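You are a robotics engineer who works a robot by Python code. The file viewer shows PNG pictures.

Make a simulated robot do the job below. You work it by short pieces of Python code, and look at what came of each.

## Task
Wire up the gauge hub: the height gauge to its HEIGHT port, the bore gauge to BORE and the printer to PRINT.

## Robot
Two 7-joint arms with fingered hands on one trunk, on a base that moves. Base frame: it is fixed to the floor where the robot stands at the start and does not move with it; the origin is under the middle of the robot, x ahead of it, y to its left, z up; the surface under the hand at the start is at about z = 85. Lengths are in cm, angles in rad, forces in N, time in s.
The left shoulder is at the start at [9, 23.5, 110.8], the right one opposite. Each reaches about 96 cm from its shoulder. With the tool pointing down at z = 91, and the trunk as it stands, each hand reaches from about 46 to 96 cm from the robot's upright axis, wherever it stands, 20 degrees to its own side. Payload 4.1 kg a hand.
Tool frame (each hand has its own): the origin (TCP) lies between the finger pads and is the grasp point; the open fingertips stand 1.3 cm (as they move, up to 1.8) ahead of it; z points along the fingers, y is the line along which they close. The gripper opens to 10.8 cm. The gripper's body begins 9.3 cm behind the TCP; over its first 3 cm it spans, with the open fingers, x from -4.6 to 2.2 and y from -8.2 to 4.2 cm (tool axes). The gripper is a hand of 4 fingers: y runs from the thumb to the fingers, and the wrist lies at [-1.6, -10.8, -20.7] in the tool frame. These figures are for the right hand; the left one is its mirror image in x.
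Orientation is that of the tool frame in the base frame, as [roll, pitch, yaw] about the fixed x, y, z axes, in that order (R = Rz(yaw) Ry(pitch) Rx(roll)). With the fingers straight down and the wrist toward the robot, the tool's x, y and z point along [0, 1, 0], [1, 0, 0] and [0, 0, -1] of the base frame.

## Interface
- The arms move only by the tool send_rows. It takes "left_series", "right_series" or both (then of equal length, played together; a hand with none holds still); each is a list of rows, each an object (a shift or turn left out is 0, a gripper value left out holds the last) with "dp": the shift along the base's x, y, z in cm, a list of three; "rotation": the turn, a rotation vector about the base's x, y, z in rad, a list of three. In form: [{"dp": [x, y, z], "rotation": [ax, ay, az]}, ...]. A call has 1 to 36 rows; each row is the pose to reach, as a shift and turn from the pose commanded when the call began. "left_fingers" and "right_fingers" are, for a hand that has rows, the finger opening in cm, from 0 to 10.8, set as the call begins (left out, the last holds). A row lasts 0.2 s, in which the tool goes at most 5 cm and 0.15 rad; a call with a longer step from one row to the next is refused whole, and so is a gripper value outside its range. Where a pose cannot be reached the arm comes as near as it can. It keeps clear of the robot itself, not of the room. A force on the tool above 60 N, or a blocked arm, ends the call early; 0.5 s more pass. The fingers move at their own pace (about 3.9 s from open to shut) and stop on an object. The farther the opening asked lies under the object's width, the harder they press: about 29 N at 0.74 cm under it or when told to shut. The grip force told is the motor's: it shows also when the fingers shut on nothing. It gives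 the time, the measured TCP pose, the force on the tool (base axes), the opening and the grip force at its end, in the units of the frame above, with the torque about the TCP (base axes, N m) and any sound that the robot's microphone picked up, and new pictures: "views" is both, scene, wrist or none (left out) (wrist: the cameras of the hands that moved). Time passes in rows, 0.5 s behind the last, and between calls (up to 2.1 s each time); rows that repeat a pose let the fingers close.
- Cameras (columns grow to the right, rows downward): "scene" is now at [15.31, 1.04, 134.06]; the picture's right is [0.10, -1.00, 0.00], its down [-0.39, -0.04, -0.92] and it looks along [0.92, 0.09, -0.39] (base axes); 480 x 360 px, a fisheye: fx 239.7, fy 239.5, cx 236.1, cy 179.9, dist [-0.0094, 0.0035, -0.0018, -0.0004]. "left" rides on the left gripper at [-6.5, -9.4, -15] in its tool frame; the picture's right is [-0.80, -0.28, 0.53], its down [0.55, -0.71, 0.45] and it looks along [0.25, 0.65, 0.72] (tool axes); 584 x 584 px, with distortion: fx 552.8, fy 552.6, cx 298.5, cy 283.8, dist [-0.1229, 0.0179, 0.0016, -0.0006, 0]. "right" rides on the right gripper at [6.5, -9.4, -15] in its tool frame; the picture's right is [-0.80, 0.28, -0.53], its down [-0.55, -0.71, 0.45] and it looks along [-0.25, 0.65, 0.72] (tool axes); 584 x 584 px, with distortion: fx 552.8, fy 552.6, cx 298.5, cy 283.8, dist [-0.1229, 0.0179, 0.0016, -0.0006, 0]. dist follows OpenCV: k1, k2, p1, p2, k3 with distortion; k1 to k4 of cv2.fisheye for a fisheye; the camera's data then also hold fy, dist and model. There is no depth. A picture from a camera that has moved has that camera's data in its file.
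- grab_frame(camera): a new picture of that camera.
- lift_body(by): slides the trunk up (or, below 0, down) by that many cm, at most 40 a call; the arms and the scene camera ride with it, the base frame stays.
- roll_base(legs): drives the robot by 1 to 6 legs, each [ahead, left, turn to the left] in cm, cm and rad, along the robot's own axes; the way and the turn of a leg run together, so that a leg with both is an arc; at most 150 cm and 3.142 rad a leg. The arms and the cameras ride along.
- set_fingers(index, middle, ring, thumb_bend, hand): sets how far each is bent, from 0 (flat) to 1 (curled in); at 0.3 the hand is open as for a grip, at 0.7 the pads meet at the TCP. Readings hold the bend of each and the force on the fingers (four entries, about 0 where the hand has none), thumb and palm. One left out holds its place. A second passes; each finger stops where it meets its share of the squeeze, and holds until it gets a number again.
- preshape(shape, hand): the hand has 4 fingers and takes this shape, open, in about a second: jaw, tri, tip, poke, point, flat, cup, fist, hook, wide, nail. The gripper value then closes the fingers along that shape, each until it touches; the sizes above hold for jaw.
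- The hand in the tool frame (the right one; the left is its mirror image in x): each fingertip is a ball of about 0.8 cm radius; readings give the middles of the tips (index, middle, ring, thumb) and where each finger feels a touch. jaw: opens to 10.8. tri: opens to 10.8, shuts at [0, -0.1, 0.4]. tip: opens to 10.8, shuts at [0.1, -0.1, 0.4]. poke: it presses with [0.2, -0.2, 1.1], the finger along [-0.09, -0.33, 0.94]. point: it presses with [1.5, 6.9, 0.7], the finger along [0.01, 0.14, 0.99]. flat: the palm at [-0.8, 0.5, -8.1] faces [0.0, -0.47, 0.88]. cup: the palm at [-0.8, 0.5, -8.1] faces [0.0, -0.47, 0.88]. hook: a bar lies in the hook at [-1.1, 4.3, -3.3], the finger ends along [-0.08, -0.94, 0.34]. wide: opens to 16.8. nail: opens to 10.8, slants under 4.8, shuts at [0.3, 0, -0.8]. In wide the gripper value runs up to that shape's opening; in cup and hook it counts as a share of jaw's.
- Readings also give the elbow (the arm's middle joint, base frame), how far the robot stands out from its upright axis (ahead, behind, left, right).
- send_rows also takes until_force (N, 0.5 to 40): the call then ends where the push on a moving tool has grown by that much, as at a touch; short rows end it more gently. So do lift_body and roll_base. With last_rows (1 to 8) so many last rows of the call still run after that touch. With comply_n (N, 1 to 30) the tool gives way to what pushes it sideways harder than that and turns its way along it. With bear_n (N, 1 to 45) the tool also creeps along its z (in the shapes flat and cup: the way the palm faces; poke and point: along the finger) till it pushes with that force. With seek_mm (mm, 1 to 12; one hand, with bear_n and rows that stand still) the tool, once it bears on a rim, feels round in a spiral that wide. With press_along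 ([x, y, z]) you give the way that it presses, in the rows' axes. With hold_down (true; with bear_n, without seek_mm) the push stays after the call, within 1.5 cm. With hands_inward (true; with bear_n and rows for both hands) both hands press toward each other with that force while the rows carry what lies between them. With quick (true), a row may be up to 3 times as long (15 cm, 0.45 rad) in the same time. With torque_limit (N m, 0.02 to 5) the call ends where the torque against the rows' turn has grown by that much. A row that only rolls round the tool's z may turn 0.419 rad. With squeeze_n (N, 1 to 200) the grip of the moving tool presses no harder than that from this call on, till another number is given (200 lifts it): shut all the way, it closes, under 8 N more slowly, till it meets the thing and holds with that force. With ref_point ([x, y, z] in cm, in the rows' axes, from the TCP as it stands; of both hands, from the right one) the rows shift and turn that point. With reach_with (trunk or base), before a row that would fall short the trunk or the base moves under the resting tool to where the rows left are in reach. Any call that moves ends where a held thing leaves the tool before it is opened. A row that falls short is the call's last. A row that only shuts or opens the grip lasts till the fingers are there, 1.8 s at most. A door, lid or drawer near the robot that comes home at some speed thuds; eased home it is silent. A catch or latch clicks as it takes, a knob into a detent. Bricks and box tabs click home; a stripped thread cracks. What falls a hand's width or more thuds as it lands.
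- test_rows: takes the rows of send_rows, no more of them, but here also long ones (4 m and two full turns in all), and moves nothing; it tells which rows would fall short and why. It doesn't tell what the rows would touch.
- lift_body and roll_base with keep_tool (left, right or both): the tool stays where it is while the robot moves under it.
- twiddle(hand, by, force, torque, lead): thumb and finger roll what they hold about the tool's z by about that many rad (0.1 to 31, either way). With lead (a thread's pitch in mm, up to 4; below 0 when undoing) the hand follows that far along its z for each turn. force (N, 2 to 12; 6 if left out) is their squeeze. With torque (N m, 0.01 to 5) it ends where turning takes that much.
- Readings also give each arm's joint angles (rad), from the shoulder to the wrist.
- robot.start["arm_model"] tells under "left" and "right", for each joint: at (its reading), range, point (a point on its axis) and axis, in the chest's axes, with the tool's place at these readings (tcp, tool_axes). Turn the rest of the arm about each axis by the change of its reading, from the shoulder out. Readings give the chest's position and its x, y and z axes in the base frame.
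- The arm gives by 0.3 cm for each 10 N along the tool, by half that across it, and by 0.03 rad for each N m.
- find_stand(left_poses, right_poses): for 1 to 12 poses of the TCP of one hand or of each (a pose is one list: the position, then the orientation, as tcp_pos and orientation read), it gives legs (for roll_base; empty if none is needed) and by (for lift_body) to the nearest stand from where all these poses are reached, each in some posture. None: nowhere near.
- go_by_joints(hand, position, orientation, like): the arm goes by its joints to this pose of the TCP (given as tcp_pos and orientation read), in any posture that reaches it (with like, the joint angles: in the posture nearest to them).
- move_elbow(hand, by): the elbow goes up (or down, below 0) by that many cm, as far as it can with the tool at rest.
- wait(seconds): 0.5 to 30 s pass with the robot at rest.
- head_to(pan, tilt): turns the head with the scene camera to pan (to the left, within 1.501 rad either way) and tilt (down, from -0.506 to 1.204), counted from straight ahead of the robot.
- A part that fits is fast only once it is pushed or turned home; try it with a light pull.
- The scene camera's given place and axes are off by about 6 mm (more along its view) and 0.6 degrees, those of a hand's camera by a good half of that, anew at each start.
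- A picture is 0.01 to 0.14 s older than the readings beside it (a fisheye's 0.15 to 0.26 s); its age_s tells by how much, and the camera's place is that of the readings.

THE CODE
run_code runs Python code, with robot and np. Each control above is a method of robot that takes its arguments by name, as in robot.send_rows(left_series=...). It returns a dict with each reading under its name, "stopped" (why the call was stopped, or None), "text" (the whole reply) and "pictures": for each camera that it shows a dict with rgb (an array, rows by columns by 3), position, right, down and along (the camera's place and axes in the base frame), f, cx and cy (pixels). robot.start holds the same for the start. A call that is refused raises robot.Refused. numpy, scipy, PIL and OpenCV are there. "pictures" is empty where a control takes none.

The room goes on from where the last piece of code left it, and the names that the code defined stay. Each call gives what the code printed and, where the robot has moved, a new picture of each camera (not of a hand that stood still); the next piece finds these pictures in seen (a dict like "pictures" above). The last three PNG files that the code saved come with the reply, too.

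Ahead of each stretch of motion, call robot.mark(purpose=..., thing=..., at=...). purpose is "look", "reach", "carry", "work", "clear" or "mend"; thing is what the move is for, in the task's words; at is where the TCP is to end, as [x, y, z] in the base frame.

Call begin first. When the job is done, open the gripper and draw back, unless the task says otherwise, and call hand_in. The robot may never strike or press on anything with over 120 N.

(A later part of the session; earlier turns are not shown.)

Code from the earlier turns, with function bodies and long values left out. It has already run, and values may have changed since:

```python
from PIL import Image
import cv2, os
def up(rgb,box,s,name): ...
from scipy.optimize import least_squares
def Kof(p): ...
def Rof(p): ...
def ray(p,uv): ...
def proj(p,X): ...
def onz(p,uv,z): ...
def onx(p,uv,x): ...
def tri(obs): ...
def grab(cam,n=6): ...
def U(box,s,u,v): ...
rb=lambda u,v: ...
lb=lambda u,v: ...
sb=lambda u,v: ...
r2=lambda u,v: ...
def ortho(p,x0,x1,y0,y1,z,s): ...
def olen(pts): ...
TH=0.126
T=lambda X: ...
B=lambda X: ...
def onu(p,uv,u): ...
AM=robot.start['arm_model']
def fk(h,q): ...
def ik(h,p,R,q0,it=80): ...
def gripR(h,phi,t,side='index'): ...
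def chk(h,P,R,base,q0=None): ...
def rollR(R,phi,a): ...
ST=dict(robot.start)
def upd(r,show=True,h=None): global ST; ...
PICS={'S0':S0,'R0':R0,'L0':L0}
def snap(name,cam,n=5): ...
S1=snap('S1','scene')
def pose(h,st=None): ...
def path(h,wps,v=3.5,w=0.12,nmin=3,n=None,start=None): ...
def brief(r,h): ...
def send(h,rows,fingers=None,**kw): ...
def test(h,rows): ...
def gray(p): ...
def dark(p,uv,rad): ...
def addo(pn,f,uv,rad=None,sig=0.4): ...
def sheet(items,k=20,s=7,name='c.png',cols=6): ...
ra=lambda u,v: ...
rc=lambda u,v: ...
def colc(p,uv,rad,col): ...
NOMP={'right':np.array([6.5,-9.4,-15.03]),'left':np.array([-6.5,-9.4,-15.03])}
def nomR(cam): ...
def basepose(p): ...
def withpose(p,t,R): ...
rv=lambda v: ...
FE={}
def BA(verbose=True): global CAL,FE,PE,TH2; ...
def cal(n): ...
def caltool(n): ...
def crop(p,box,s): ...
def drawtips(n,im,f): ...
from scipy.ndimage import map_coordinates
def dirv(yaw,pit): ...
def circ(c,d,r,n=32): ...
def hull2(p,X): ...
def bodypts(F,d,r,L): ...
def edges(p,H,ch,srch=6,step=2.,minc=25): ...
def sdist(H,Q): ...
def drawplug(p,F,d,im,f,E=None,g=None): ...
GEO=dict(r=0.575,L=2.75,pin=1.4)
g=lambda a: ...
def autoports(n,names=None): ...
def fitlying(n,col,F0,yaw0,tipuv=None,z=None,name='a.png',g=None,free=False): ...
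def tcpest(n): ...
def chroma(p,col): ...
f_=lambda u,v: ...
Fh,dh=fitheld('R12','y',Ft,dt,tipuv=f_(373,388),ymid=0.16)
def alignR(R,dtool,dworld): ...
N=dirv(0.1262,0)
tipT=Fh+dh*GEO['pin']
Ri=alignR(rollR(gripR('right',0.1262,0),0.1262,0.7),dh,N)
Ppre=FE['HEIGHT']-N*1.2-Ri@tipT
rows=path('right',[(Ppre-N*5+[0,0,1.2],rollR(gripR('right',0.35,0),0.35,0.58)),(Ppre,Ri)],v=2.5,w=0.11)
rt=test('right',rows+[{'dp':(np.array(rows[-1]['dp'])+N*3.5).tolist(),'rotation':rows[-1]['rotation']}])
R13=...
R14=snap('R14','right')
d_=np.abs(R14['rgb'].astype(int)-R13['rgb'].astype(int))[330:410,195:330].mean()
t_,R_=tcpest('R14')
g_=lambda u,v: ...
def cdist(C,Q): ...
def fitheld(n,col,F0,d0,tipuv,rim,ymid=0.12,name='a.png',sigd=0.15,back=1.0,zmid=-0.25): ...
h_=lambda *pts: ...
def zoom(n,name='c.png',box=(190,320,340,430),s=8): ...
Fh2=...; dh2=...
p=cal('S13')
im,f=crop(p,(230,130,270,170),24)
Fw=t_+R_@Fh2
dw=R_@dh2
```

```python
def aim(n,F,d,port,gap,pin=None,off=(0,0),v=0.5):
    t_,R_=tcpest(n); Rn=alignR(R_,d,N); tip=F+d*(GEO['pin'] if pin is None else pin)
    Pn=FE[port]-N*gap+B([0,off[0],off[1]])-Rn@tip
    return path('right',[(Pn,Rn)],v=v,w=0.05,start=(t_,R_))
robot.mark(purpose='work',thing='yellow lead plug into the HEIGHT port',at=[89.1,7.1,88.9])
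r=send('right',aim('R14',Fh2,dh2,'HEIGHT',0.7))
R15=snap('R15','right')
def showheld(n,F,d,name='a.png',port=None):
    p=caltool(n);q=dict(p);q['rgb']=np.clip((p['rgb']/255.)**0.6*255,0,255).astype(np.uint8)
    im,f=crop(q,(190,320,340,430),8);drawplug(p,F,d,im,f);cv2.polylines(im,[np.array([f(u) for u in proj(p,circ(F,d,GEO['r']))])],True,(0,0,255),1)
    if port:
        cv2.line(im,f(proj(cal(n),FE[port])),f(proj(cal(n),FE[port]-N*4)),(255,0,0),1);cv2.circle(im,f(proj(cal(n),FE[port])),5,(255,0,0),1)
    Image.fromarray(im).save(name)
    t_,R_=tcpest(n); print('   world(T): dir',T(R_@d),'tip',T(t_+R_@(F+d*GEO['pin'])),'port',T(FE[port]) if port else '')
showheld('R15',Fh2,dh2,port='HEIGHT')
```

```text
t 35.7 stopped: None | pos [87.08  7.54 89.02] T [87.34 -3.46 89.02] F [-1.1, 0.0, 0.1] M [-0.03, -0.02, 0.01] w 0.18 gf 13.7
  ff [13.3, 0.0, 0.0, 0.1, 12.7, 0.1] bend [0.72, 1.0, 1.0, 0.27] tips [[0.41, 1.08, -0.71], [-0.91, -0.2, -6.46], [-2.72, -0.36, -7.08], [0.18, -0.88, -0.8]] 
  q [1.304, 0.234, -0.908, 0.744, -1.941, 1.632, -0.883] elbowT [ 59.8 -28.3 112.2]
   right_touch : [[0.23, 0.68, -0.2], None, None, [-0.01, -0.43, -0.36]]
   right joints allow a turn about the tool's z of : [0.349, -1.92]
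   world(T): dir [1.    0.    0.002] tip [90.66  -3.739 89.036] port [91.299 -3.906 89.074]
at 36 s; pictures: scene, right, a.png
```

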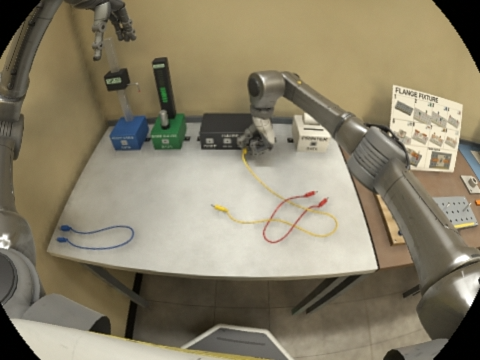

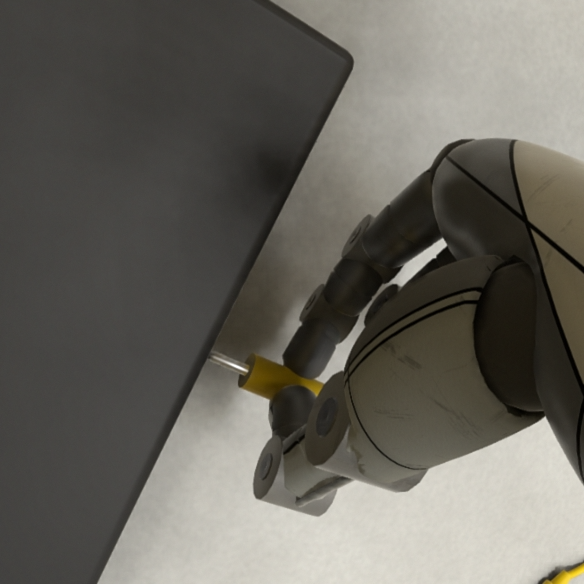

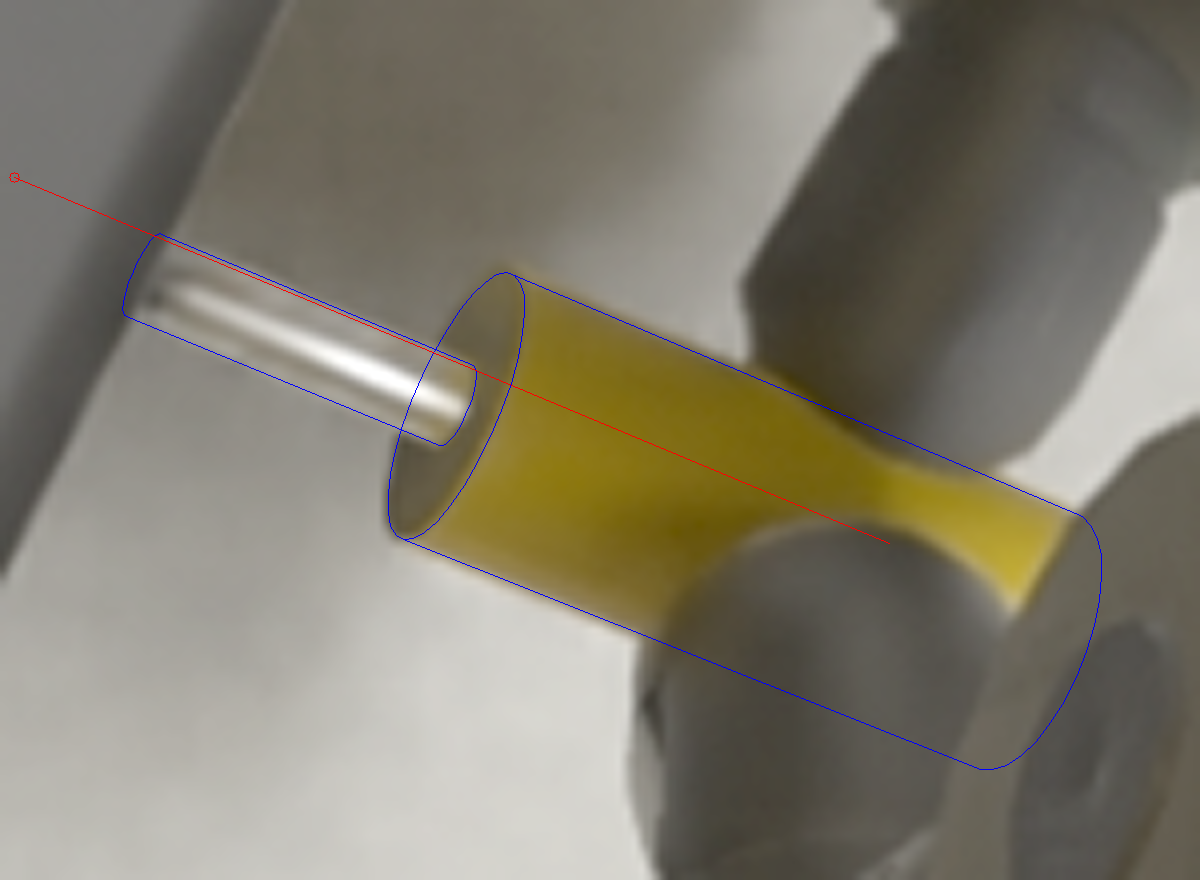

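```python
def lineedges(p,A,Bp,n=25,srch=9,minc=10):
    g=gray(p); X=np.linspace(A,Bp,n); uv=proj(p,X); out=[]
    for i in range(n):
        e=uv[min(i+1,n-1)]-uv[max(i-1,0)];e/=np.linalg.norm(e);nn=np.array([e[1],-e[0]]);q=uv[i]
        if not(3<q[0]<580 and 3<q[1]<580): continue
        t=np.arange(-srch,srch+.01,.25); v=np.stack([map_coordinates(p['rgb'][...,c].astype(float),[q[1]+t*nn[1],q[0]+t*nn[0]],order=1,mode='nearest') for c in range(3)],1)
        gr=np.linalg.norm(v[:-8]-v[8:],axis=1); j=gr.argmax()
        if gr[j]<minc: continue
        w=np.clip(gr-0.6*gr[j],0,None)*(abs(np.arange(len(gr))-j)<8); out.append(q+nn*(w@t[4:-4])/w.sum())
    return np.array(out)
def sideplane(n,v,z,u0,u1):
    p=cal(n);E=lineedges(p,B([u0,v,z]),B([u1,v,z])); d=T(ray(p,E));o=T(p['position'])
    a=np.arctan2(d[:,1],-d[:,2]); am=np.median(a); vv=o[1]+np.tan(am)*(o[2]-z)
    print(n,len(E),'angle',round(am,4),'mad',round(np.median(abs(a-am)),5),'v at z',round(vv,3)); return am,vv
M=[sideplane(n,-12.8,92,*ur) for n,ur in (('R0',(93,102)),('R1',(100,103)),('R2',(93,102)),('R7',(92.5,100)),('R8',(92.5,100)),('R12',(92.5,100)),('R10',(92.5,98)))]
M2=[sideplane(n,-12.8,92,92,94.5) for n in ('R14','R15')]
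# support function of the rounded edge: normal n=(-cos a, -sin a)
A=np.array([[-np.cos(a),-np.sin(a),1] for a,v in M]+[[0,0,.3]]);b=np.array([-np.cos(a)*v for a,v in M]+[.3*.3])
s=np.linalg.lstsq(A,b,rcond=None)[0];print('centre v, dz, r',s,'res',A@s-b)
for a,v in M2: print('camera pose error to the left:',v-(-(np.array([-np.cos(a),-np.sin(a),1])@s)/np.cos(a)))
```

```text
R0 25 angle -0.1223 mad 0.00022 v at z -13.003
R1 25 angle -0.0456 mad 0.00017 v at z -13.002
R2 25 angle -0.6698 mad 0.00151 v at z -13.223
R7 24 angle -1.1113 mad 0.00026 v at z -13.894
R8 24 angle -1.1324 mad 0.00055 v at z -13.937
R12 24 angle -1.1225 mad 0.00047 v at z -13.896
R10 25 angle -1.2392 mad 0.00061 v at z -14.239
R14 19 angle -0.4177 mad 5e-05 v at z -12.994
R15 23 angle -0.3933 mad 0.00023 v at z -12.854
centre v, dz, r [-12.659   0.233   0.319] res [ 0.006 -0.013  0.021 -0.02  -0.013 -0.007  0.025  0.006]
camera pose error to the left: 0.11725850280805616
camera pose error to the left: 0.24667710107336305
at 36 s; pictures: none, as the robot has not moved
```

```python
HUBR=s
def feed(dist,step=0.12,off=(0,0),noff=3):
    n=int(np.ceil(dist/step)); return [{'dp':(N*dist*(i+1)/n+B([0,off[0],off[1]])*min(1,(i+1)/noff)).tolist()} for i in range(n)]
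r=send('right',feed(2.0,off=(0.07,0.02)),until_force=3.5)
R16=snap('R16','right');showheld('R16',Fh2,dh2,port='HEIGHT')
```

```text
t 38.6 stopped: stopped in row 12 (right hand): the force on the tool changed by as much as was asked; the commanded pose now lies on the row's line, as far along as the tool got | pos [88.21  7.63 88.97] T [88.47 -3.52 88.97] F [2.5, 0.2, -0.2] M [-0.01, -0.01, 0.03] w 0.22 gf 14.0
  ff [13.9, 0.0, 0.0, 0.0, 13.1, 0.0] bend [0.72, 1.0, 1.0, 0.26] tips [[0.41, 1.08, -0.71], [-0.91, -0.2, -6.46], [-2.72, -0.36, -7.08], [0.18, -0.88, -0.8]] 
  q [1.328, 0.208, -0.906, 0.658, -1.943, 1.614, -0.929] elbowT [ 60.3 -27.4 112.4]
   right_touch : [[0.23, 0.62, -0.32], None, None, [-0.13, -0.28, -0.3]]
   right joints allow a turn about the tool's z of : [0.349, -1.92]
   stopped in row 12 (right hand) : the force on the tool changed by as much as was asked; the commanded pose now lies on the row's line, as far along as the tool got
   world(T): dir [1.    0.001 0.004] tip [91.879 -3.821 88.966] port [91.299 -3.906 89.074]
at 39 s; pictures: scene, right, a.png
```

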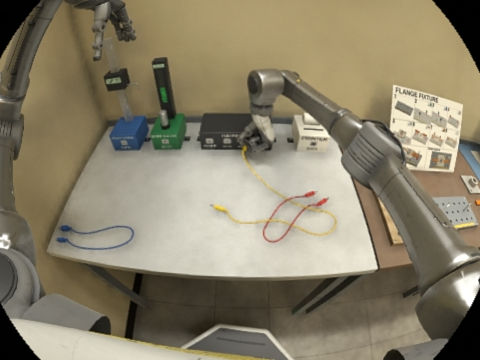

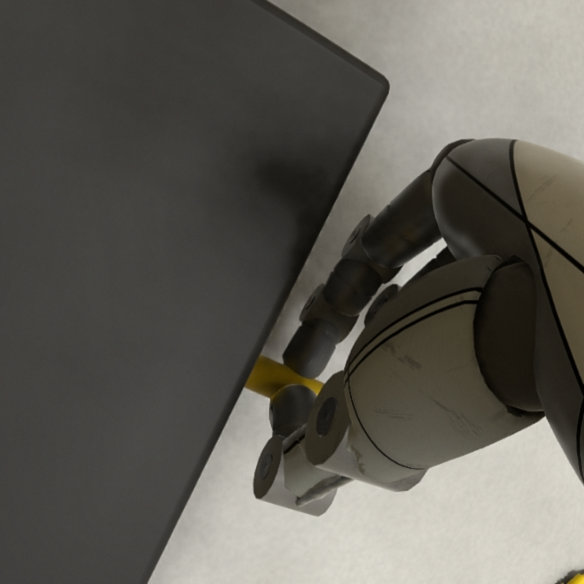

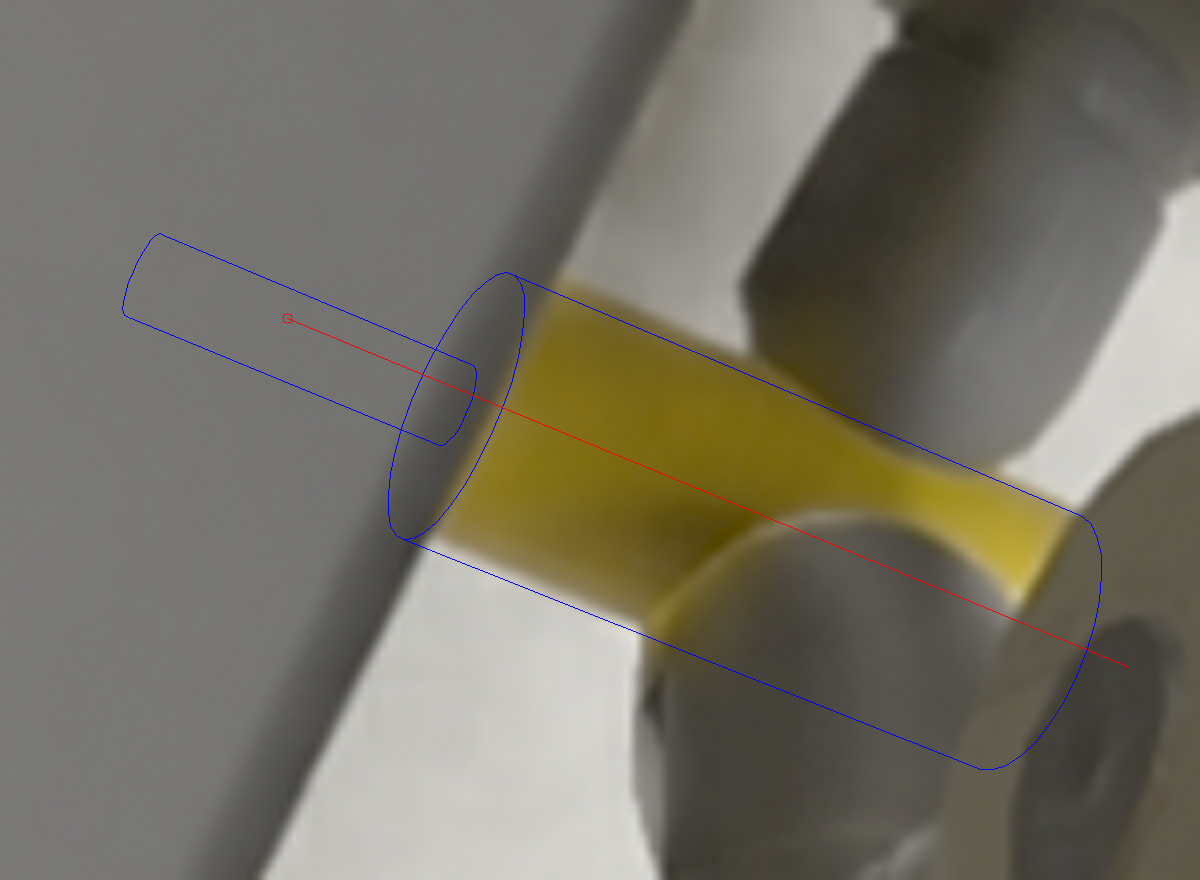

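```python
r=send('right',feed(1.5,step=0.1),until_force=16)
R17=snap('R17','right');showheld('R17',Fh2,dh2,port='HEIGHT'); print(r['text'][-400:])
```

```text
t 42.2 stopped: None | pos [89.56  7.85 88.98] T [89.84 -3.47 88.98] F [-8.9, -2.5, 1.7] M [-0.03, -0.07, -0.06] w 0.19 gf 14.0
  ff [15.3, 0.0, 0.0, 0.0, 13.6, 0.1] bend [0.72, 1.0, 1.0, 0.26] tips [[0.44, 1.21, -0.66], [-0.91, -0.2, -6.46], [-2.72, -0.36, -7.08], [0.18, -0.88, -0.8]] 
  q [1.367, 0.162, -0.901, 0.518, -1.943, 1.59, -1.005] elbowT [ 60.  -25.6 113.8]
   right_touch : [[0.22, 0.77, -0.2], None, None, [0.03, -0.25, -0.19]]
   right joints allow a turn about the tool's z of : [0.175, -1.92]
   heard : snap
   world(T): dir [1.    0.001 0.001] tip [93.241 -3.781 89.   ] port [91.299 -3.906 89.074]
9, -1.005]
right_elbow: [62.71, -17.89, 113.78]
right joints allow a turn about the tool's z of: [0.175, -1.92]
trunk travel left (down, up): [-70.3, 23.7]
robot x, y, heading: [16.72, -0.02, -0.005]
stands out: [82.6, 28.9, 61.6, 30.9]
chest position: [16.98, 0.22, 119.65]
chest axes: [[1.0, 0.0014, -0.0034], [-0.0014, 1.0, -0.0013], [0.0034, 0.0013, 1.0]]
head pan, tilt: [0.15, 0.85]
heard: snap
at 42 s; pictures: scene, right, a.png
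```

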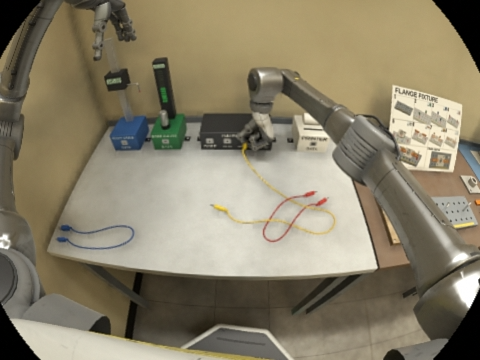

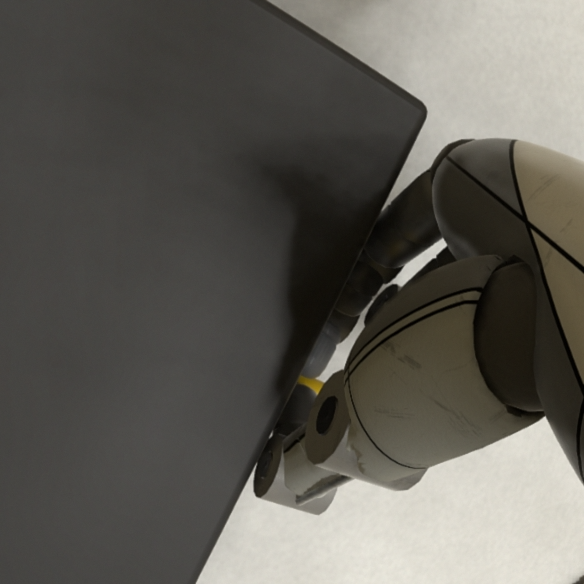

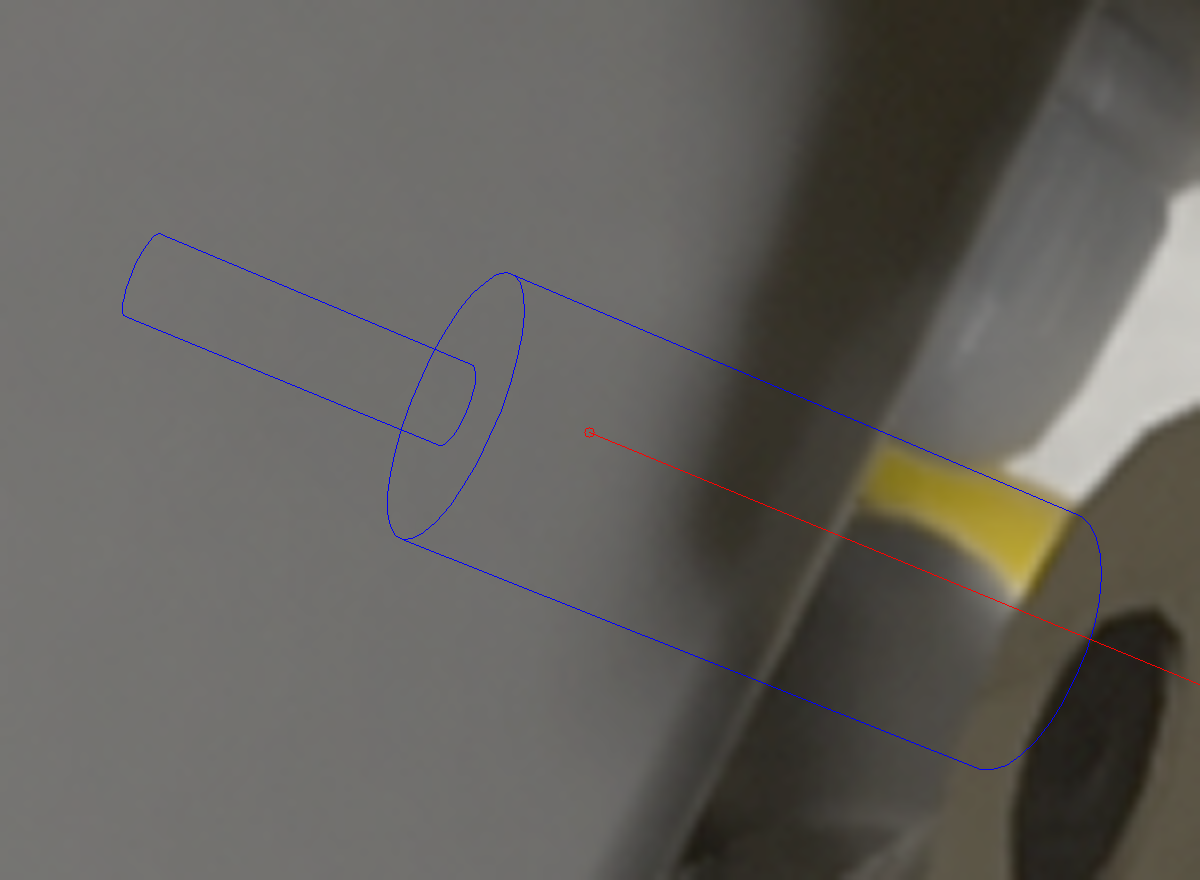

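```python
r=send('right',[{'dp':(-N*a).tolist()} for a in (0.08,0.14,0.18,0.18,0.18)])
```

```text
t 43.7 stopped: None | pos [89.56  7.87 89.02] T [89.84 -3.45 89.02] F [-4.5, -4.3, -0.2] M [-0.02, -0.03, -0.05] w 0.22 gf 13.8
  ff [16.0, 0.0, 0.0, 0.1, 12.8, 0.0] bend [0.72, 1.0, 1.0, 0.27] tips [[0.44, 1.21, -0.66], [-0.91, -0.2, -6.46], [-2.72, -0.36, -7.08], [0.18, -0.88, -0.8]] 
  q [1.363, 0.168, -0.899, 0.529, -1.939, 1.592, -0.998] elbowT [ 60.  -25.8 113.6]
   left_mean force : [-0.13, -0.14, 0.23]
   right_mean force : [-4.58, -3.56, 0.18]
   right_touch : [[0.22, 0.82, -0.19], None, None, [-0.16, -0.3, -0.17]]
   right joints allow a turn about the tool's z of : [0.175, -1.92]
at 44 s; pictures: scene
```

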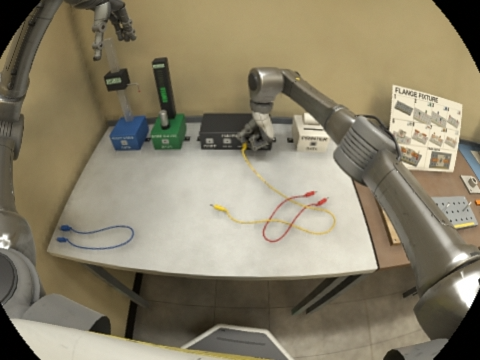

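```python
r=send('right',[{'dp':(B([-0.3,-0.08,0])*a).tolist()} for a in (0.4,0.75,1,1,1)])
R18=snap('R18','right');S18=snap('S18','scene',10)
up(S18['rgb'],(195,115,365,255),7,'b.png')
```

```text
t 45.2 stopped: None | pos [89.4   7.77 89.11] T [89.67 -3.53 89.11] F [8.5, 0.2, -0.3] M [-0.01, -0.02, 0.02] w 0.24 gf 14.3
  ff [17.2, 0.0, 0.0, 0.0, 14.7, 0.0] bend [0.72, 1.0, 1.0, 0.26] tips [[0.18, 1.16, -0.7], [-0.91, -0.2, -6.46], [-2.72, -0.36, -7.08], [0.18, -0.88, -0.8]] 
  q [1.354, 0.182, -0.901, 0.565, -1.937, 1.593, -0.981] elbowT [ 60.5 -26.5 113.4]
   left_mean force : [-0.06, -0.12, 0.11]
   right_mean force : [7.96, -0.53, -0.34]
   right_touch : [[-0.13, 0.82, -0.21], None, None, [-0.09, -0.24, -0.23]]
   right joints allow a turn about the tool's z of : [0.175, -1.92]
at 45 s; pictures: scene, b.png
```

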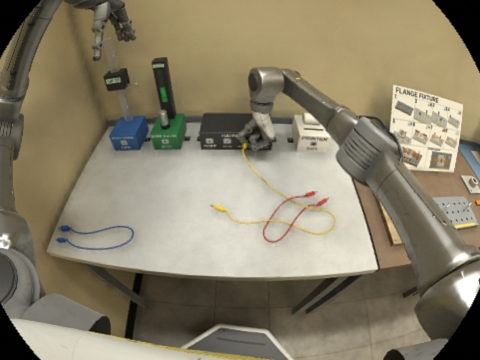

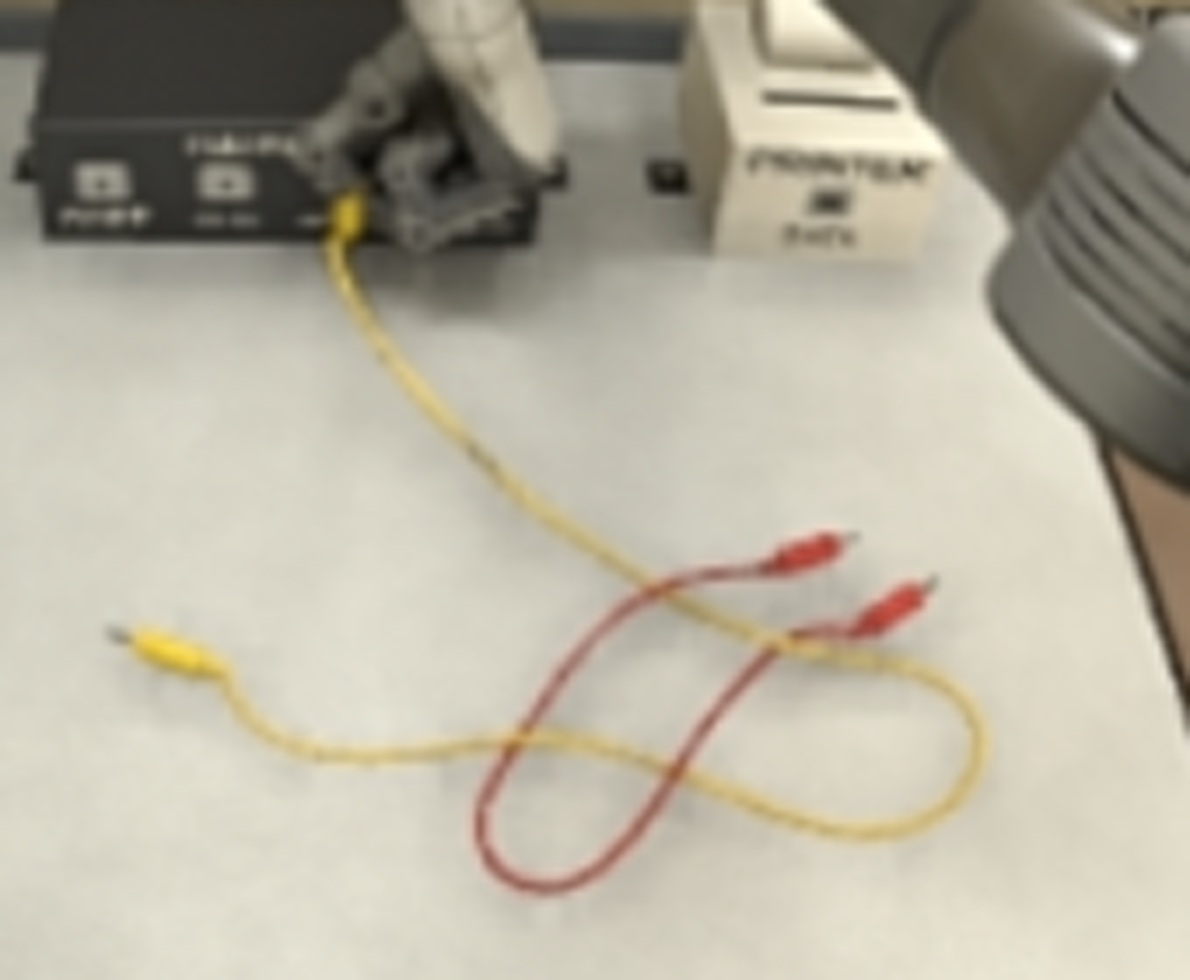

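```python
Ppark=np.array([68,-32,110.]);Rpark=gripR('right',np.pi/2,0)
robot.mark(purpose='clear',thing='yellow lead plug in the HEIGHT port',at=Ppark.tolist())
r=send('right',[{'dp':(N*.12).tolist()}]+[{'dp':(N*.12).tolist()}]*3,fingers=2.3)
R19=snap('R19','right')
```

```text
t 47.1 stopped: None | pos [89.22  7.76 89.01] T [89.49 -3.51 89.01] F [0.7, -0.9, 0.2] M [-0.03, -0.02, 0.0] w 2.37 gf 0.1
  ff [0.1, 0.1, 0.0, 0.0, 0.0, 0.0] bend [0.7, 0.93, 0.95, 0.3] tips [[0.23, 1.97, -0.68], [-0.78, -0.43, -5.14], [-2.74, -0.63, -5.98], [0.01, -2.0, -0.92]] 
  q [1.354, 0.178, -0.902, 0.56, -1.937, 1.595, -0.983] elbowT [ 59.8 -26.1 113. ]
   left_mean force : [0.23, 0.08, -0.09]
   right_mean force : [0.19, -0.33, -0.09]
   right joints allow a turn about the tool's z of : [0.175, -1.92]
at 47 s; pictures: scene, right
```

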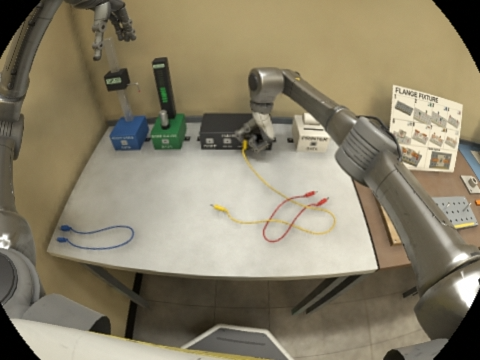

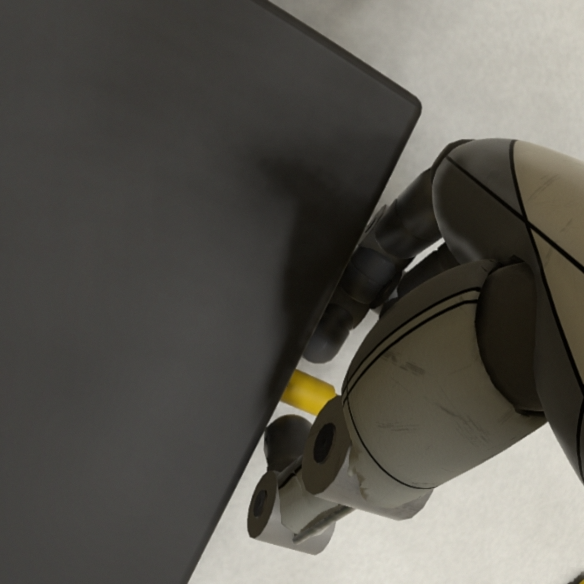

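```python
g_=lambda u,v:U((195,115),7,u,v)
p=cal('S18')
RP={}
for k,a,b in (('R1',(857,537),(781,560)),('R2',(936,578),(872,617))):
    A_,B_=onz(p,g_(*a),85.6),onz(p,g_(*b),85.6); d=(A_-B_)/np.linalg.norm(A_-B_); RP[k]=(A_-1.4*d,np.arctan2(d[1],d[0])); print(k,RP[k],np.linalg.norm(A_-B_))
rng=np.random.default_rng(0)
def best(h,P,R,base,n=10):
    out=[]
    lo,hi=np.array(AM[h]['range']).T
    for i in range(n):
        q0=np.array(ST[h+'_joint angles'])+(0 if i==0 else rng.normal(0,.8,7)); q,err,mg,pts=chk(h,P,R,base,np.clip(q0,lo,hi))
        if err<.1 and not any(np.abs(q-o[0]).max()<.25 for o in out): out.append((q,mg,T(pts[3])))
    for q,mg,e in out: print('    ',q.round(2),round(mg,2),e.round(0))
for base in [(16.7,0,0,10),(18,-13,0,10)]:
    for k in RP:
        for h in ('left','right'):
            print(base,k,h); best(h,RP[k][0]-dirv(RP[k][1],0)*1.9,gripR(h,RP[k][1],0),base,6)
for k in ('BORE','BG'):
    for ro in (0,-.5):
        print(k,ro);best('left',FE[k]-N*1.9,rollR(gripR('left',TH,0),TH,ro),(18,-13,0,10),6)
```

```text
R1 (array([ 75.662, -14.96 ,  85.6  ]), np.float64(-1.107546509743852)) 3.841171927346553
R2 (array([ 73.662, -18.546,  85.6  ]), np.float64(-0.8972062651956914)) 3.880919577239279
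(16.7, 0, 0, 10) R1 left
     [ 1.51  0.16 -1.69  1.65  0.96 -1.62  2.36] 0.39 [ 65.   8. 117.]
(16.7, 0, 0, 10) R1 right
     [ 1.52  0.52 -1.88  1.05 -1.06  1.69  0.23] 0.32 [ 60. -37. 121.]
(16.7, 0, 0, 10) R2 left
     [ 1.64  0.   -1.74  1.51  1.2  -1.62  2.58] 0.38 [ 62.   1. 119.]
(16.7, 0, 0, 10) R2 right
     [ 1.55  0.62 -1.91  1.25 -1.17  1.65  0.13] 0.36 [ 58. -40. 123.]
(18, -13, 0, 10) R1 left
     [ 1.38  0.49 -1.67  2.    0.8  -1.69  2.36] 0.32 [ 66.   8. 115.]
     [ 0.45 -0.22 -0.6   1.72 -0.54 -1.89  0.99] 0.12 [42. -6. 87.]
(18, -13, 0, 10) R1 right
     [ 1.55  0.24 -1.87  0.84 -0.96  1.73  0.32] 0.28 [ 61. -40. 119.]
(18, -13, 0, 10) R2 left
     [ 1.52  0.34 -1.75  1.94  1.05 -1.71  2.66] 0.3 [ 66.   1. 119.]
(18, -13, 0, 10) R2 right
     [ 1.59  0.34 -1.9   1.09 -1.05  1.67  0.24] 0.34 [ 61. -43. 121.]
BORE 0
     [ 1.5   0.81 -1.78  1.5   1.41 -1.65  2.69] 0.31 [ 65.  18. 123.]
     [ 1.07 -0.27  0.87  1.06 -1.36 -1.66  1.35] 0.13 [ 56. -10. 102.]
BORE -0.5
     [ 1.31  1.03 -1.46  1.56  1.5  -1.4   2.5 ] 0.5 [ 61.  27. 121.]
     [ 1.46 -0.21  1.68  1.13 -1.44 -1.49  1.05] 0.19 [ 61. -11. 113.]
BG 0
     [ 1.31  1.07 -1.61  1.51  1.21 -1.63  2.47] 0.37 [ 60.  29. 121.]
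     [ 1.1  -0.1   1.12  1.09 -1.4  -1.46  1.11] 0.3 [ 60.  -4. 103.]
BG -0.5
     [ 1.19  1.21 -1.38  1.45  1.5  -1.37  2.2 ] 0.63 [ 56.  33. 121.]
at 47 s; pictures: none, as the robot has not moved
```

```python
p=cal('S1');up(S1['rgb'],(45,210,145,265),14,'a.png')
targets={'R1':(RP['R1'][0]-dirv(RP['R1'][1],0)*1.9,gripR('right',RP['R1'][1],0)),
'R2b':(np.array([71,-15,85.4]),gripR('right',-1.35,0)),
'Y2':(np.array([66.2,10.7,85.4]),gripR('right',1.37,0)),
'BORE':(FE['BORE']-N*1.5,rollR(gripR('right',TH-.12,0),TH,.6)),
'BG':(FE['BG']-N*1.5,rollR(gripR('right',TH-.12,0),TH,.9)),
'HG':(FE['HG']-N*1.5,rollR(gripR('right',TH-.12,0),TH,1.0)),
'BL':(B([54,49.5,85.5]),gripR('right',1.6,0.3)),
'PRINT':(FE['PRINT']-N*1.5,gripR('right',TH,0.3)),'PRN':(FE['PRN']-N*1.5,gripR('right',TH,0.3))}
def evalb(u,v,hd,z,pr=False):
    b=B([u,v,0]);base=(b[0],b[1],TH+hd,z);o=[]
    for k,(P,R) in targets.items():
        q,err,mg,pts=chk('right',P,R,base,[1.4,.3,-1.4,1.3,-1.9,1.6,-.7]); o.append(round(mg,2) if err<.1 else -round(err,1))
        if pr: print('   ',k,q.round(2),T(pts[3]).round(0))
    print((u,v,hd,z),dict(zip(targets,map(float,o))))
for a in [(20,8,.25,10),(22,8,.35,10),(22,6,.5,10),(20,5,.65,10),(22,6,.5,20),(22,10,.3,18),(22,3,.7,20)]: evalb(*a)
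for uv in [(181,349),(217,325),(268,329),(292,359)]:
    print([ (onz(p,uv,z)-[16.72,0,0]).round(0) for z in (10,25,40)])
print(p['position'])
```

```text
(20, 8, 0.25, 10) {'R1': 0.41, 'R2b': 0.47, 'Y2': 0.25, 'BORE': 0.66, 'BG': 0.83, 'HG': 0.49, 'BL': 0.11, 'PRINT': 0.47, 'PRN': 0.55}
(22, 8, 0.35, 10) {'R1': 0.44, 'R2b': 0.52, 'Y2': 0.14, 'BORE': 0.69, 'BG': 0.87, 'HG': 0.82, 'BL': 0.17, 'PRINT': 0.44, 'PRN': 0.52}
(22, 6, 0.5, 10) {'R1': 0.5, 'R2b': 0.62, 'Y2': 0.08, 'BORE': 0.7, 'BG': 0.89, 'HG': 0.93, 'BL': 0.27, 'PRINT': 0.41, 'PRN': 0.52}
(20, 5, 0.65, 10) {'R1': 0.59, 'R2b': 0.62, 'Y2': 0.03, 'BORE': 0.71, 'BG': 0.91, 'HG': 0.95, 'BL': 0.43, 'PRINT': 0.4, 'PRN': 0.61}
(22, 6, 0.5, 20) {'R1': 0.63, 'R2b': 0.73, 'Y2': 0.26, 'BORE': 0.8, 'BG': 0.99, 'HG': 0.8, 'BL': 0.18, 'PRINT': 0.51, 'PRN': 0.64}
(22, 10, 0.3, 18) {'R1': 0.52, 'R2b': 0.59, 'Y2': 0.26, 'BORE': 0.76, 'BG': 0.93, 'HG': 0.67, 'BL': 0.09, 'PRINT': 0.52, 'PRN': 0.64}
(22, 3, 0.7, 20) {'R1': 0.76, 'R2b': 0.7, 'Y2': 0.2, 'BORE': 0.85, 'BG': 1.04, 'HG': 0.98, 'BL': 0.33, 'PRINT': 0.5, 'PRN': 0.68}
[array([ 9., 29., 10.]), array([10., 25., 25.]), array([10., 22., 40.])]
[array([26., 13., 10.]), array([25., 12., 25.]), array([24., 10., 40.])]
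[array([ 28., -13.,  10.]), array([ 26., -12.,  25.]), array([ 25., -10.,  40.])]
[array([ 12., -27.,  10.]), array([ 13., -24.,  25.]), array([ 13., -21.,  40.])]
[ 30.505   0.923 139.369]
at 47 s; pictures: a.png
```

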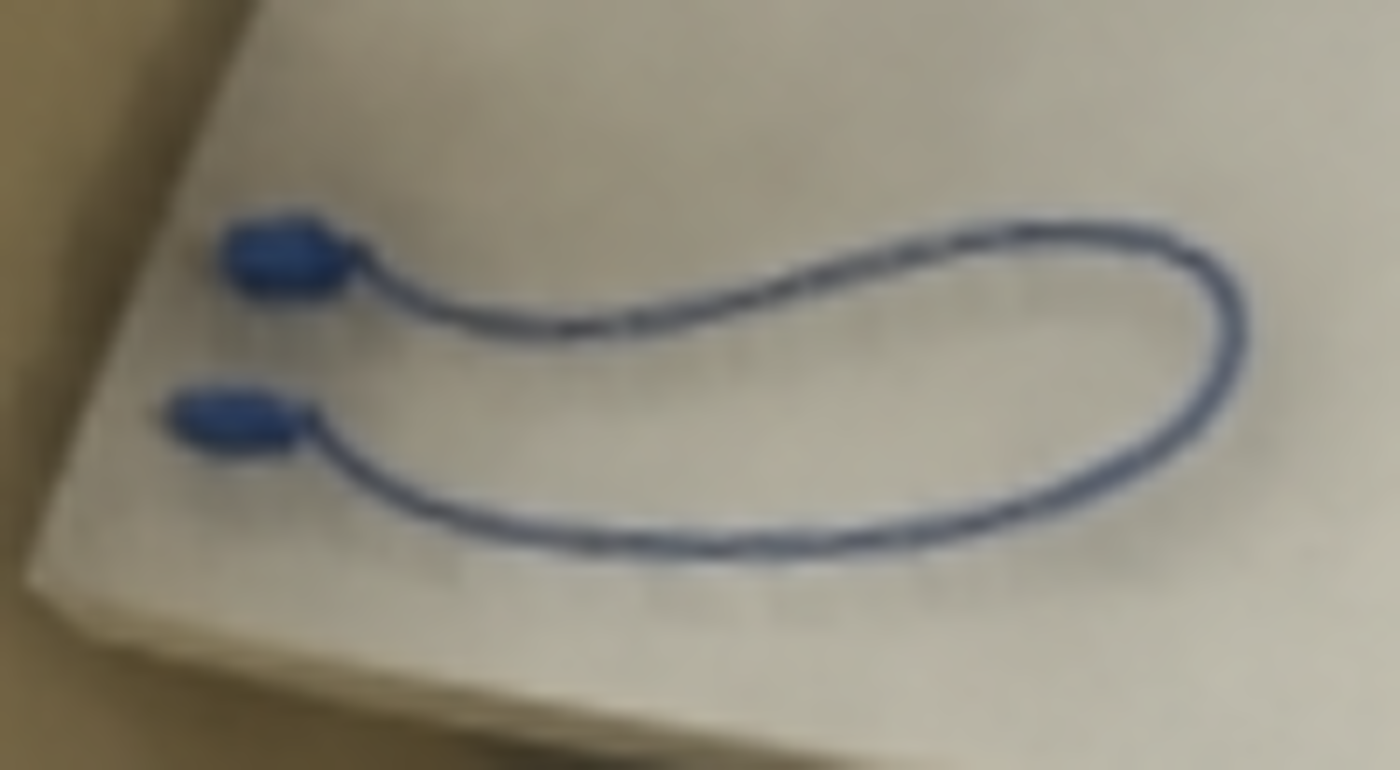

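```python
def lpath(qt,n=11):
    q0=np.array(ST['left_joint angles']);C=np.array(ST['chest position']);CR=np.array(ST['chest axes']).T
    pa=fk('left',q0)[0];pb=fk('left',qt)[0];e=(pb-pa)/np.linalg.norm(pb-pa)
    for s in np.linspace(0,1,n):
        p,R,pts,_=fk('left',q0+(np.array(qt)-q0)*s); W=lambda X:T(CR@X+C).round(0)
        print(round(s,1),'tcp',W(p),'tips',W(p+R@[0,7,1]),W(p+R@[0,-7,1]),'cam',W(p+R@NOMP['left']),'wrist',W(pts[5]),'elbow',W(pts[3]),'dev',round(np.linalg.norm(np.cross(p-pa,e)),1))
    p,R,pts,_=fk('left',qt);print('chest frame',p.round(0),pts[5].round(0),pts[3].round(0),(p+R@NOMP['left']).round(0))
    return CR@p+C,CR@R
for qt in ([-0.6,0.2,-0.1,1.3,0.3,-0.6,0.9],[-0.9,0.25,0,1.7,0.2,-1.0,0.9]): lpath(qt)
```

```text
0.0 tcp [ 78.  24. 128.] tips [ 85.  24. 127.] [ 71.  25. 127.] cam [ 68.  19. 143.] wrist [ 68.  27. 148.] elbow [ 57.  47. 122.] dev 0.0
0.1 tcp [ 83.  23. 119.] tips [ 90.  23. 118.] [ 76.  24. 119.] cam [ 74.  20. 136.] wrist [ 74.  29. 140.] elbow [ 57.  46. 115.] dev 8.2
0.2 tcp [ 86.  23. 110.] tips [ 93.  23. 108.] [ 79.  23. 110.] cam [ 79.  22. 127.] wrist [ 78.  31. 131.] elbow [ 56.  45. 109.] dev 15.7
0.3 tcp [88. 24. 99.] tips [94. 24. 97.] [ 81.  23. 100.] cam [ 82.  23. 117.] wrist [ 80.  33. 120.] elbow [ 53.  44. 102.] dev 22.0
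0.4 tcp [87. 26. 88.] tips [93. 26. 85.] [80. 24. 89.] cam [ 82.  26. 106.] wrist [ 80.  35. 108.] elbow [48. 43. 97.] dev 26.7
0.5 tcp [83. 28. 76.] tips [90. 29. 73.] [77. 25. 78.] cam [80. 28. 95.] wrist [76. 37. 97.] elbow [43. 42. 92.] dev 29.3
0.6 tcp [77. 30. 65.] tips [83. 32. 62.] [71. 27. 67.] cam [75. 30. 84.] wrist [70. 39. 86.] elbow [36. 40. 88.] dev 29.2
0.7 tcp [68. 32. 55.] tips [73. 34. 51.] [62. 28. 57.] cam [67. 31. 74.] wrist [62. 40. 76.] elbow [29. 38. 85.] dev 26.3
0.8 tcp [56. 33. 46.] tips [61. 36. 42.] [51. 29. 49.] cam [57. 32. 65.] wrist [51. 40. 68.] elbow [22. 36. 84.] dev 20.3
0.9 tcp [43. 33. 40.] tips [47. 37. 36.] [38. 29. 43.] cam [45. 32. 59.] wrist [39. 39. 63.] elbow [14. 33. 85.] dev 11.4
1.0 tcp [28. 32. 37.] tips [31. 36. 32.] [24. 27. 40.] cam [32. 31. 55.] wrist [26. 37. 60.] elbow [ 7. 29. 87.] dev 0.0
chest frame [  7.  36. -83.] [  4.  40. -60.] [-13.  30. -33.] [ 11.  34. -64.]
0.0 tcp [ 78.  24. 128.] tips [ 85.  24. 127.] [ 71.  25. 127.] cam [ 68.  19. 143.] wrist [ 68.  27. 148.] elbow [ 57.  47. 122.] dev 0.0
0.1 tcp [ 82.  24. 118.] tips [ 89.  24. 117.] [ 75.  25. 118.] cam [ 73.  20. 135.] wrist [ 73.  29. 139.] elbow [ 56.  46. 115.] dev 8.7
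0.2 tcp [ 83.  25. 108.] tips [ 90.  25. 106.] [ 76.  25. 108.] cam [ 77.  22. 125.] wrist [ 76.  31. 129.] elbow [ 54.  46. 108.] dev 16.4
0.3 tcp [83. 26. 97.] tips [90. 27. 95.] [76. 26. 98.] cam [ 78.  24. 115.] wrist [ 77.  33. 119.] elbow [ 50.  46. 101.] dev 22.8
0.4 tcp [80. 28. 86.] tips [86. 29. 83.] [73. 27. 87.] cam [ 77.  26. 105.] wrist [ 75.  35. 108.] elbow [45. 45. 95.] dev 27.3
0.5 tcp [75. 31. 76.] tips [80. 32. 72.] [68. 29. 77.] cam [73. 29. 94.] wrist [70. 38. 97.] elbow [37. 44. 91.] dev 29.7
0.6 tcp [67. 33. 66.] tips [72. 35. 62.] [61. 30. 68.] cam [67. 31. 85.] wrist [64. 40. 88.] elbow [29. 43. 88.] dev 29.4
0.7 tcp [56. 36. 58.] tips [61. 39. 53.] [51. 32. 61.] cam [59. 33. 76.] wrist [54. 41. 81.] elbow [21. 41. 87.] dev 26.3
0.8 tcp [44. 38. 52.] tips [48. 42. 47.] [39. 34. 55.] cam [48. 35. 70.] wrist [44. 42. 75.] elbow [13. 38. 88.] dev 20.3
0.9 tcp [30. 40. 49.] tips [33. 44. 44.] [26. 35. 52.] cam [37. 36. 66.] wrist [32. 42. 72.] elbow [ 5. 34. 90.] dev 11.4
1.0 tcp [15. 40. 48.] tips [17. 45. 44.] [12. 35. 52.] cam [24. 36. 64.] wrist [20. 42. 71.] elbow [-2. 30. 95.] dev 0.0
chest frame [ -7.  41. -71.] [ -3.  43. -48.] [-23.  30. -25.] [  2.  38. -55.]
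at 47 s; pictures: none, as the robot has not moved
```

```python
for qt in ([-1.0,0.2,0.1,2.4,0.4,-1.7,0.9],[-0.95,0.2,-0.2,2.42,0.5,-1.85,0.5],[-1.0,0.15,0.3,2.42,0.0,-1.85,0.5]): print(qt);lpath(qt)
```

```text
[-1.0, 0.2, 0.1, 2.4, 0.4, -1.7, 0.9]
0.0 tcp [ 78.  24. 128.] tips [ 85.  24. 127.] [ 71.  25. 127.] cam [ 68.  19. 143.] wrist [ 68.  27. 148.] elbow [ 57.  47. 122.] dev 0.0
0.1 tcp [ 79.  24. 118.] tips [ 86.  23. 116.] [ 72.  25. 117.] cam [ 71.  19. 134.] wrist [ 71.  28. 139.] elbow [ 56.  46. 115.] dev 7.9
0.2 tcp [ 79.  24. 108.] tips [ 85.  23. 105.] [ 72.  25. 108.] cam [ 72.  20. 125.] wrist [ 72.  28. 130.] elbow [ 54.  46. 107.] dev 14.2
0.3 tcp [76. 24. 98.] tips [82. 24. 95.] [69. 25. 99.] cam [ 71.  21. 116.] wrist [ 72.  30. 121.] elbow [ 49.  46. 100.] dev 18.9
0.4 tcp [71. 25. 89.] tips [77. 25. 86.] [64. 25. 91.] cam [ 69.  22. 108.] wrist [ 69.  31. 112.] elbow [43. 45. 94.] dev 21.6
0.5 tcp [65. 26. 82.] tips [71. 26. 78.] [59. 25. 84.] cam [ 65.  23. 101.] wrist [ 65.  33. 104.] elbow [36. 44. 90.] dev 22.5
0.6 tcp [58. 27. 76.] tips [63. 28. 71.] [52. 26. 79.] cam [60. 25. 94.] wrist [59. 34. 98.] elbow [27. 42. 87.] dev 21.4
0.7 tcp [49. 28. 71.] tips [54. 30. 66.] [44. 26. 75.] cam [53. 27. 90.] wrist [51. 36. 93.] elbow [18. 40. 87.] dev 18.6
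0.8 tcp [40. 29. 68.] tips [44. 31. 63.] [35. 26. 73.] cam [46. 28. 86.] wrist [43. 37. 90.] elbow [ 9. 37. 89.] dev 14.0
0.9 tcp [30. 31. 67.] tips [33. 33. 61.] [27. 27. 72.] cam [39. 30. 84.] wrist [35. 38. 89.] elbow [ 2. 33. 92.] dev 7.8
1.0 tcp [20. 32. 68.] tips [22. 35. 62.] [18. 27. 73.] cam [31. 31. 84.] wrist [27. 38. 90.] elbow [-5. 28. 97.] dev 0.0
chest frame [ -1.  34. -51.] [  5.  41. -30.] [-26.  27. -22.] [ 10.  34. -36.]
[-0.95, 0.2, -0.2, 2.42, 0.5, -1.85, 0.5]
0.0 tcp [ 78.  24. 128.] tips [ 85.  24. 127.] [ 71.  25. 127.] cam [ 68.  19. 143.] wrist [ 68.  27. 148.] elbow [ 57.  47. 122.] dev 0.0
0.1 tcp [ 79.  24. 117.] tips [ 86.  23. 115.] [ 72.  25. 117.] cam [ 71.  19. 133.] wrist [ 71.  27. 139.] elbow [ 56.  46. 115.] dev 8.5
0.2 tcp [ 77.  24. 106.] tips [ 84.  23. 103.] [ 71.  25. 107.] cam [ 71.  19. 123.] wrist [ 73.  27. 129.] elbow [ 54.  46. 107.] dev 15.2
0.3 tcp [74. 24. 96.] tips [80. 22. 92.] [67. 25. 97.] cam [ 70.  19. 114.] wrist [ 72.  27. 119.] elbow [ 50.  45. 100.] dev 19.9
0.4 tcp [68. 23. 87.] tips [73. 22. 83.] [61. 25. 89.] cam [ 66.  19. 105.] wrist [ 69.  27. 110.] elbow [44. 45. 94.] dev 22.5
0.5 tcp [61. 23. 79.] tips [65. 22. 75.] [54. 25. 83.] cam [61. 20. 98.] wrist [ 65.  28. 102.] elbow [36. 43. 90.] dev 22.8
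0.6 tcp [52. 23. 74.] tips [57. 21. 68.] [46. 24. 78.] cam [55. 20. 92.] wrist [59. 29. 95.] elbow [28. 42. 87.] dev 21.1
0.7 tcp [43. 22. 70.] tips [47. 21. 64.] [38. 23. 75.] cam [49. 20. 88.] wrist [52. 29. 91.] elbow [19. 39. 86.] dev 17.7
0.8 tcp [34. 21. 68.] tips [37. 20. 62.] [29. 22. 73.] cam [41. 20. 85.] wrist [44. 29. 88.] elbow [11. 36. 88.] dev 12.8
0.9 tcp [25. 20. 68.] tips [28. 19. 61.] [21. 20. 73.] cam [34. 20. 84.] wrist [37. 29. 86.] elbow [ 3. 32. 91.] dev 6.8
1.0 tcp [17. 19. 69.] tips [19. 18. 63.] [13. 19. 75.] cam [28. 19. 85.] wrist [29. 29. 87.] elbow [-4. 28. 96.] dev 0.0
chest frame [ -3.  21. -50.] [  8.  32. -33.] [-24.  27. -24.] [  8.  22. -35.]
[-1.0, 0.15, 0.3, 2.42, 0.0, -1.85, 0.5]
0.0 tcp [ 78.  24. 128.] tips [ 85.  24. 127.] [ 71.  25. 127.] cam [ 68.  19. 143.] wrist [ 68.  27. 148.] elbow [ 57.  47. 122.] dev 0.0
0.1 tcp [ 80.  25. 119.] tips [ 87.  24. 117.] [ 73.  26. 118.] cam [ 71.  20. 134.] wrist [ 71.  28. 140.] elbow [ 56.  46. 114.] dev 8.0
0.2 tcp [ 79.  26. 109.] tips [ 86.  25. 107.] [ 72.  27. 109.] cam [ 72.  21. 126.] wrist [ 72.  29. 131.] elbow [ 54.  46. 107.] dev 15.0
0.3 tcp [ 77.  28. 100.] tips [84. 27. 98.] [ 70.  28. 101.] cam [ 71.  22. 117.] wrist [ 71.  31. 122.] elbow [ 50.  45. 100.] dev 20.5
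0.4 tcp [73. 30. 92.] tips [79. 30. 89.] [66. 30. 93.] cam [ 68.  24. 109.] wrist [ 68.  33. 114.] elbow [43. 45. 94.] dev 24.4
0.5 tcp [67. 33. 84.] tips [73. 33. 81.] [60. 32. 86.] cam [ 64.  27. 102.] wrist [ 64.  35. 107.] elbow [36. 43. 90.] dev 26.3
0.6 tcp [59. 36. 78.] tips [64. 37. 74.] [52. 34. 80.] cam [59. 29. 96.] wrist [ 58.  37. 101.] elbow [27. 41. 87.] dev 26.0
0.7 tcp [49. 39. 74.] tips [54. 41. 69.] [43. 36. 76.] cam [52. 31. 91.] wrist [50. 39. 97.] elbow [18. 39. 87.] dev 23.3
0.8 tcp [38. 42. 72.] tips [42. 45. 67.] [33. 38. 75.] cam [44. 34. 88.] wrist [42. 40. 95.] elbow [ 9. 36. 88.] dev 18.1
0.9 tcp [27. 44. 72.] tips [29. 48. 67.] [22. 39. 75.] cam [35. 35. 86.] wrist [34. 41. 94.] elbow [ 1. 32. 92.] dev 10.2
1.0 tcp [15. 45. 75.] tips [16. 51. 71.] [12. 40. 78.] cam [27. 36. 87.] wrist [26. 41. 95.] elbow [-5. 27. 97.] dev 0.0
chest frame [ -8.  47. -44.] [  3.  44. -24.] [-26.  26. -23.] [  5.  39. -33.]
at 47 s; pictures: none, as the robot has not moved
```

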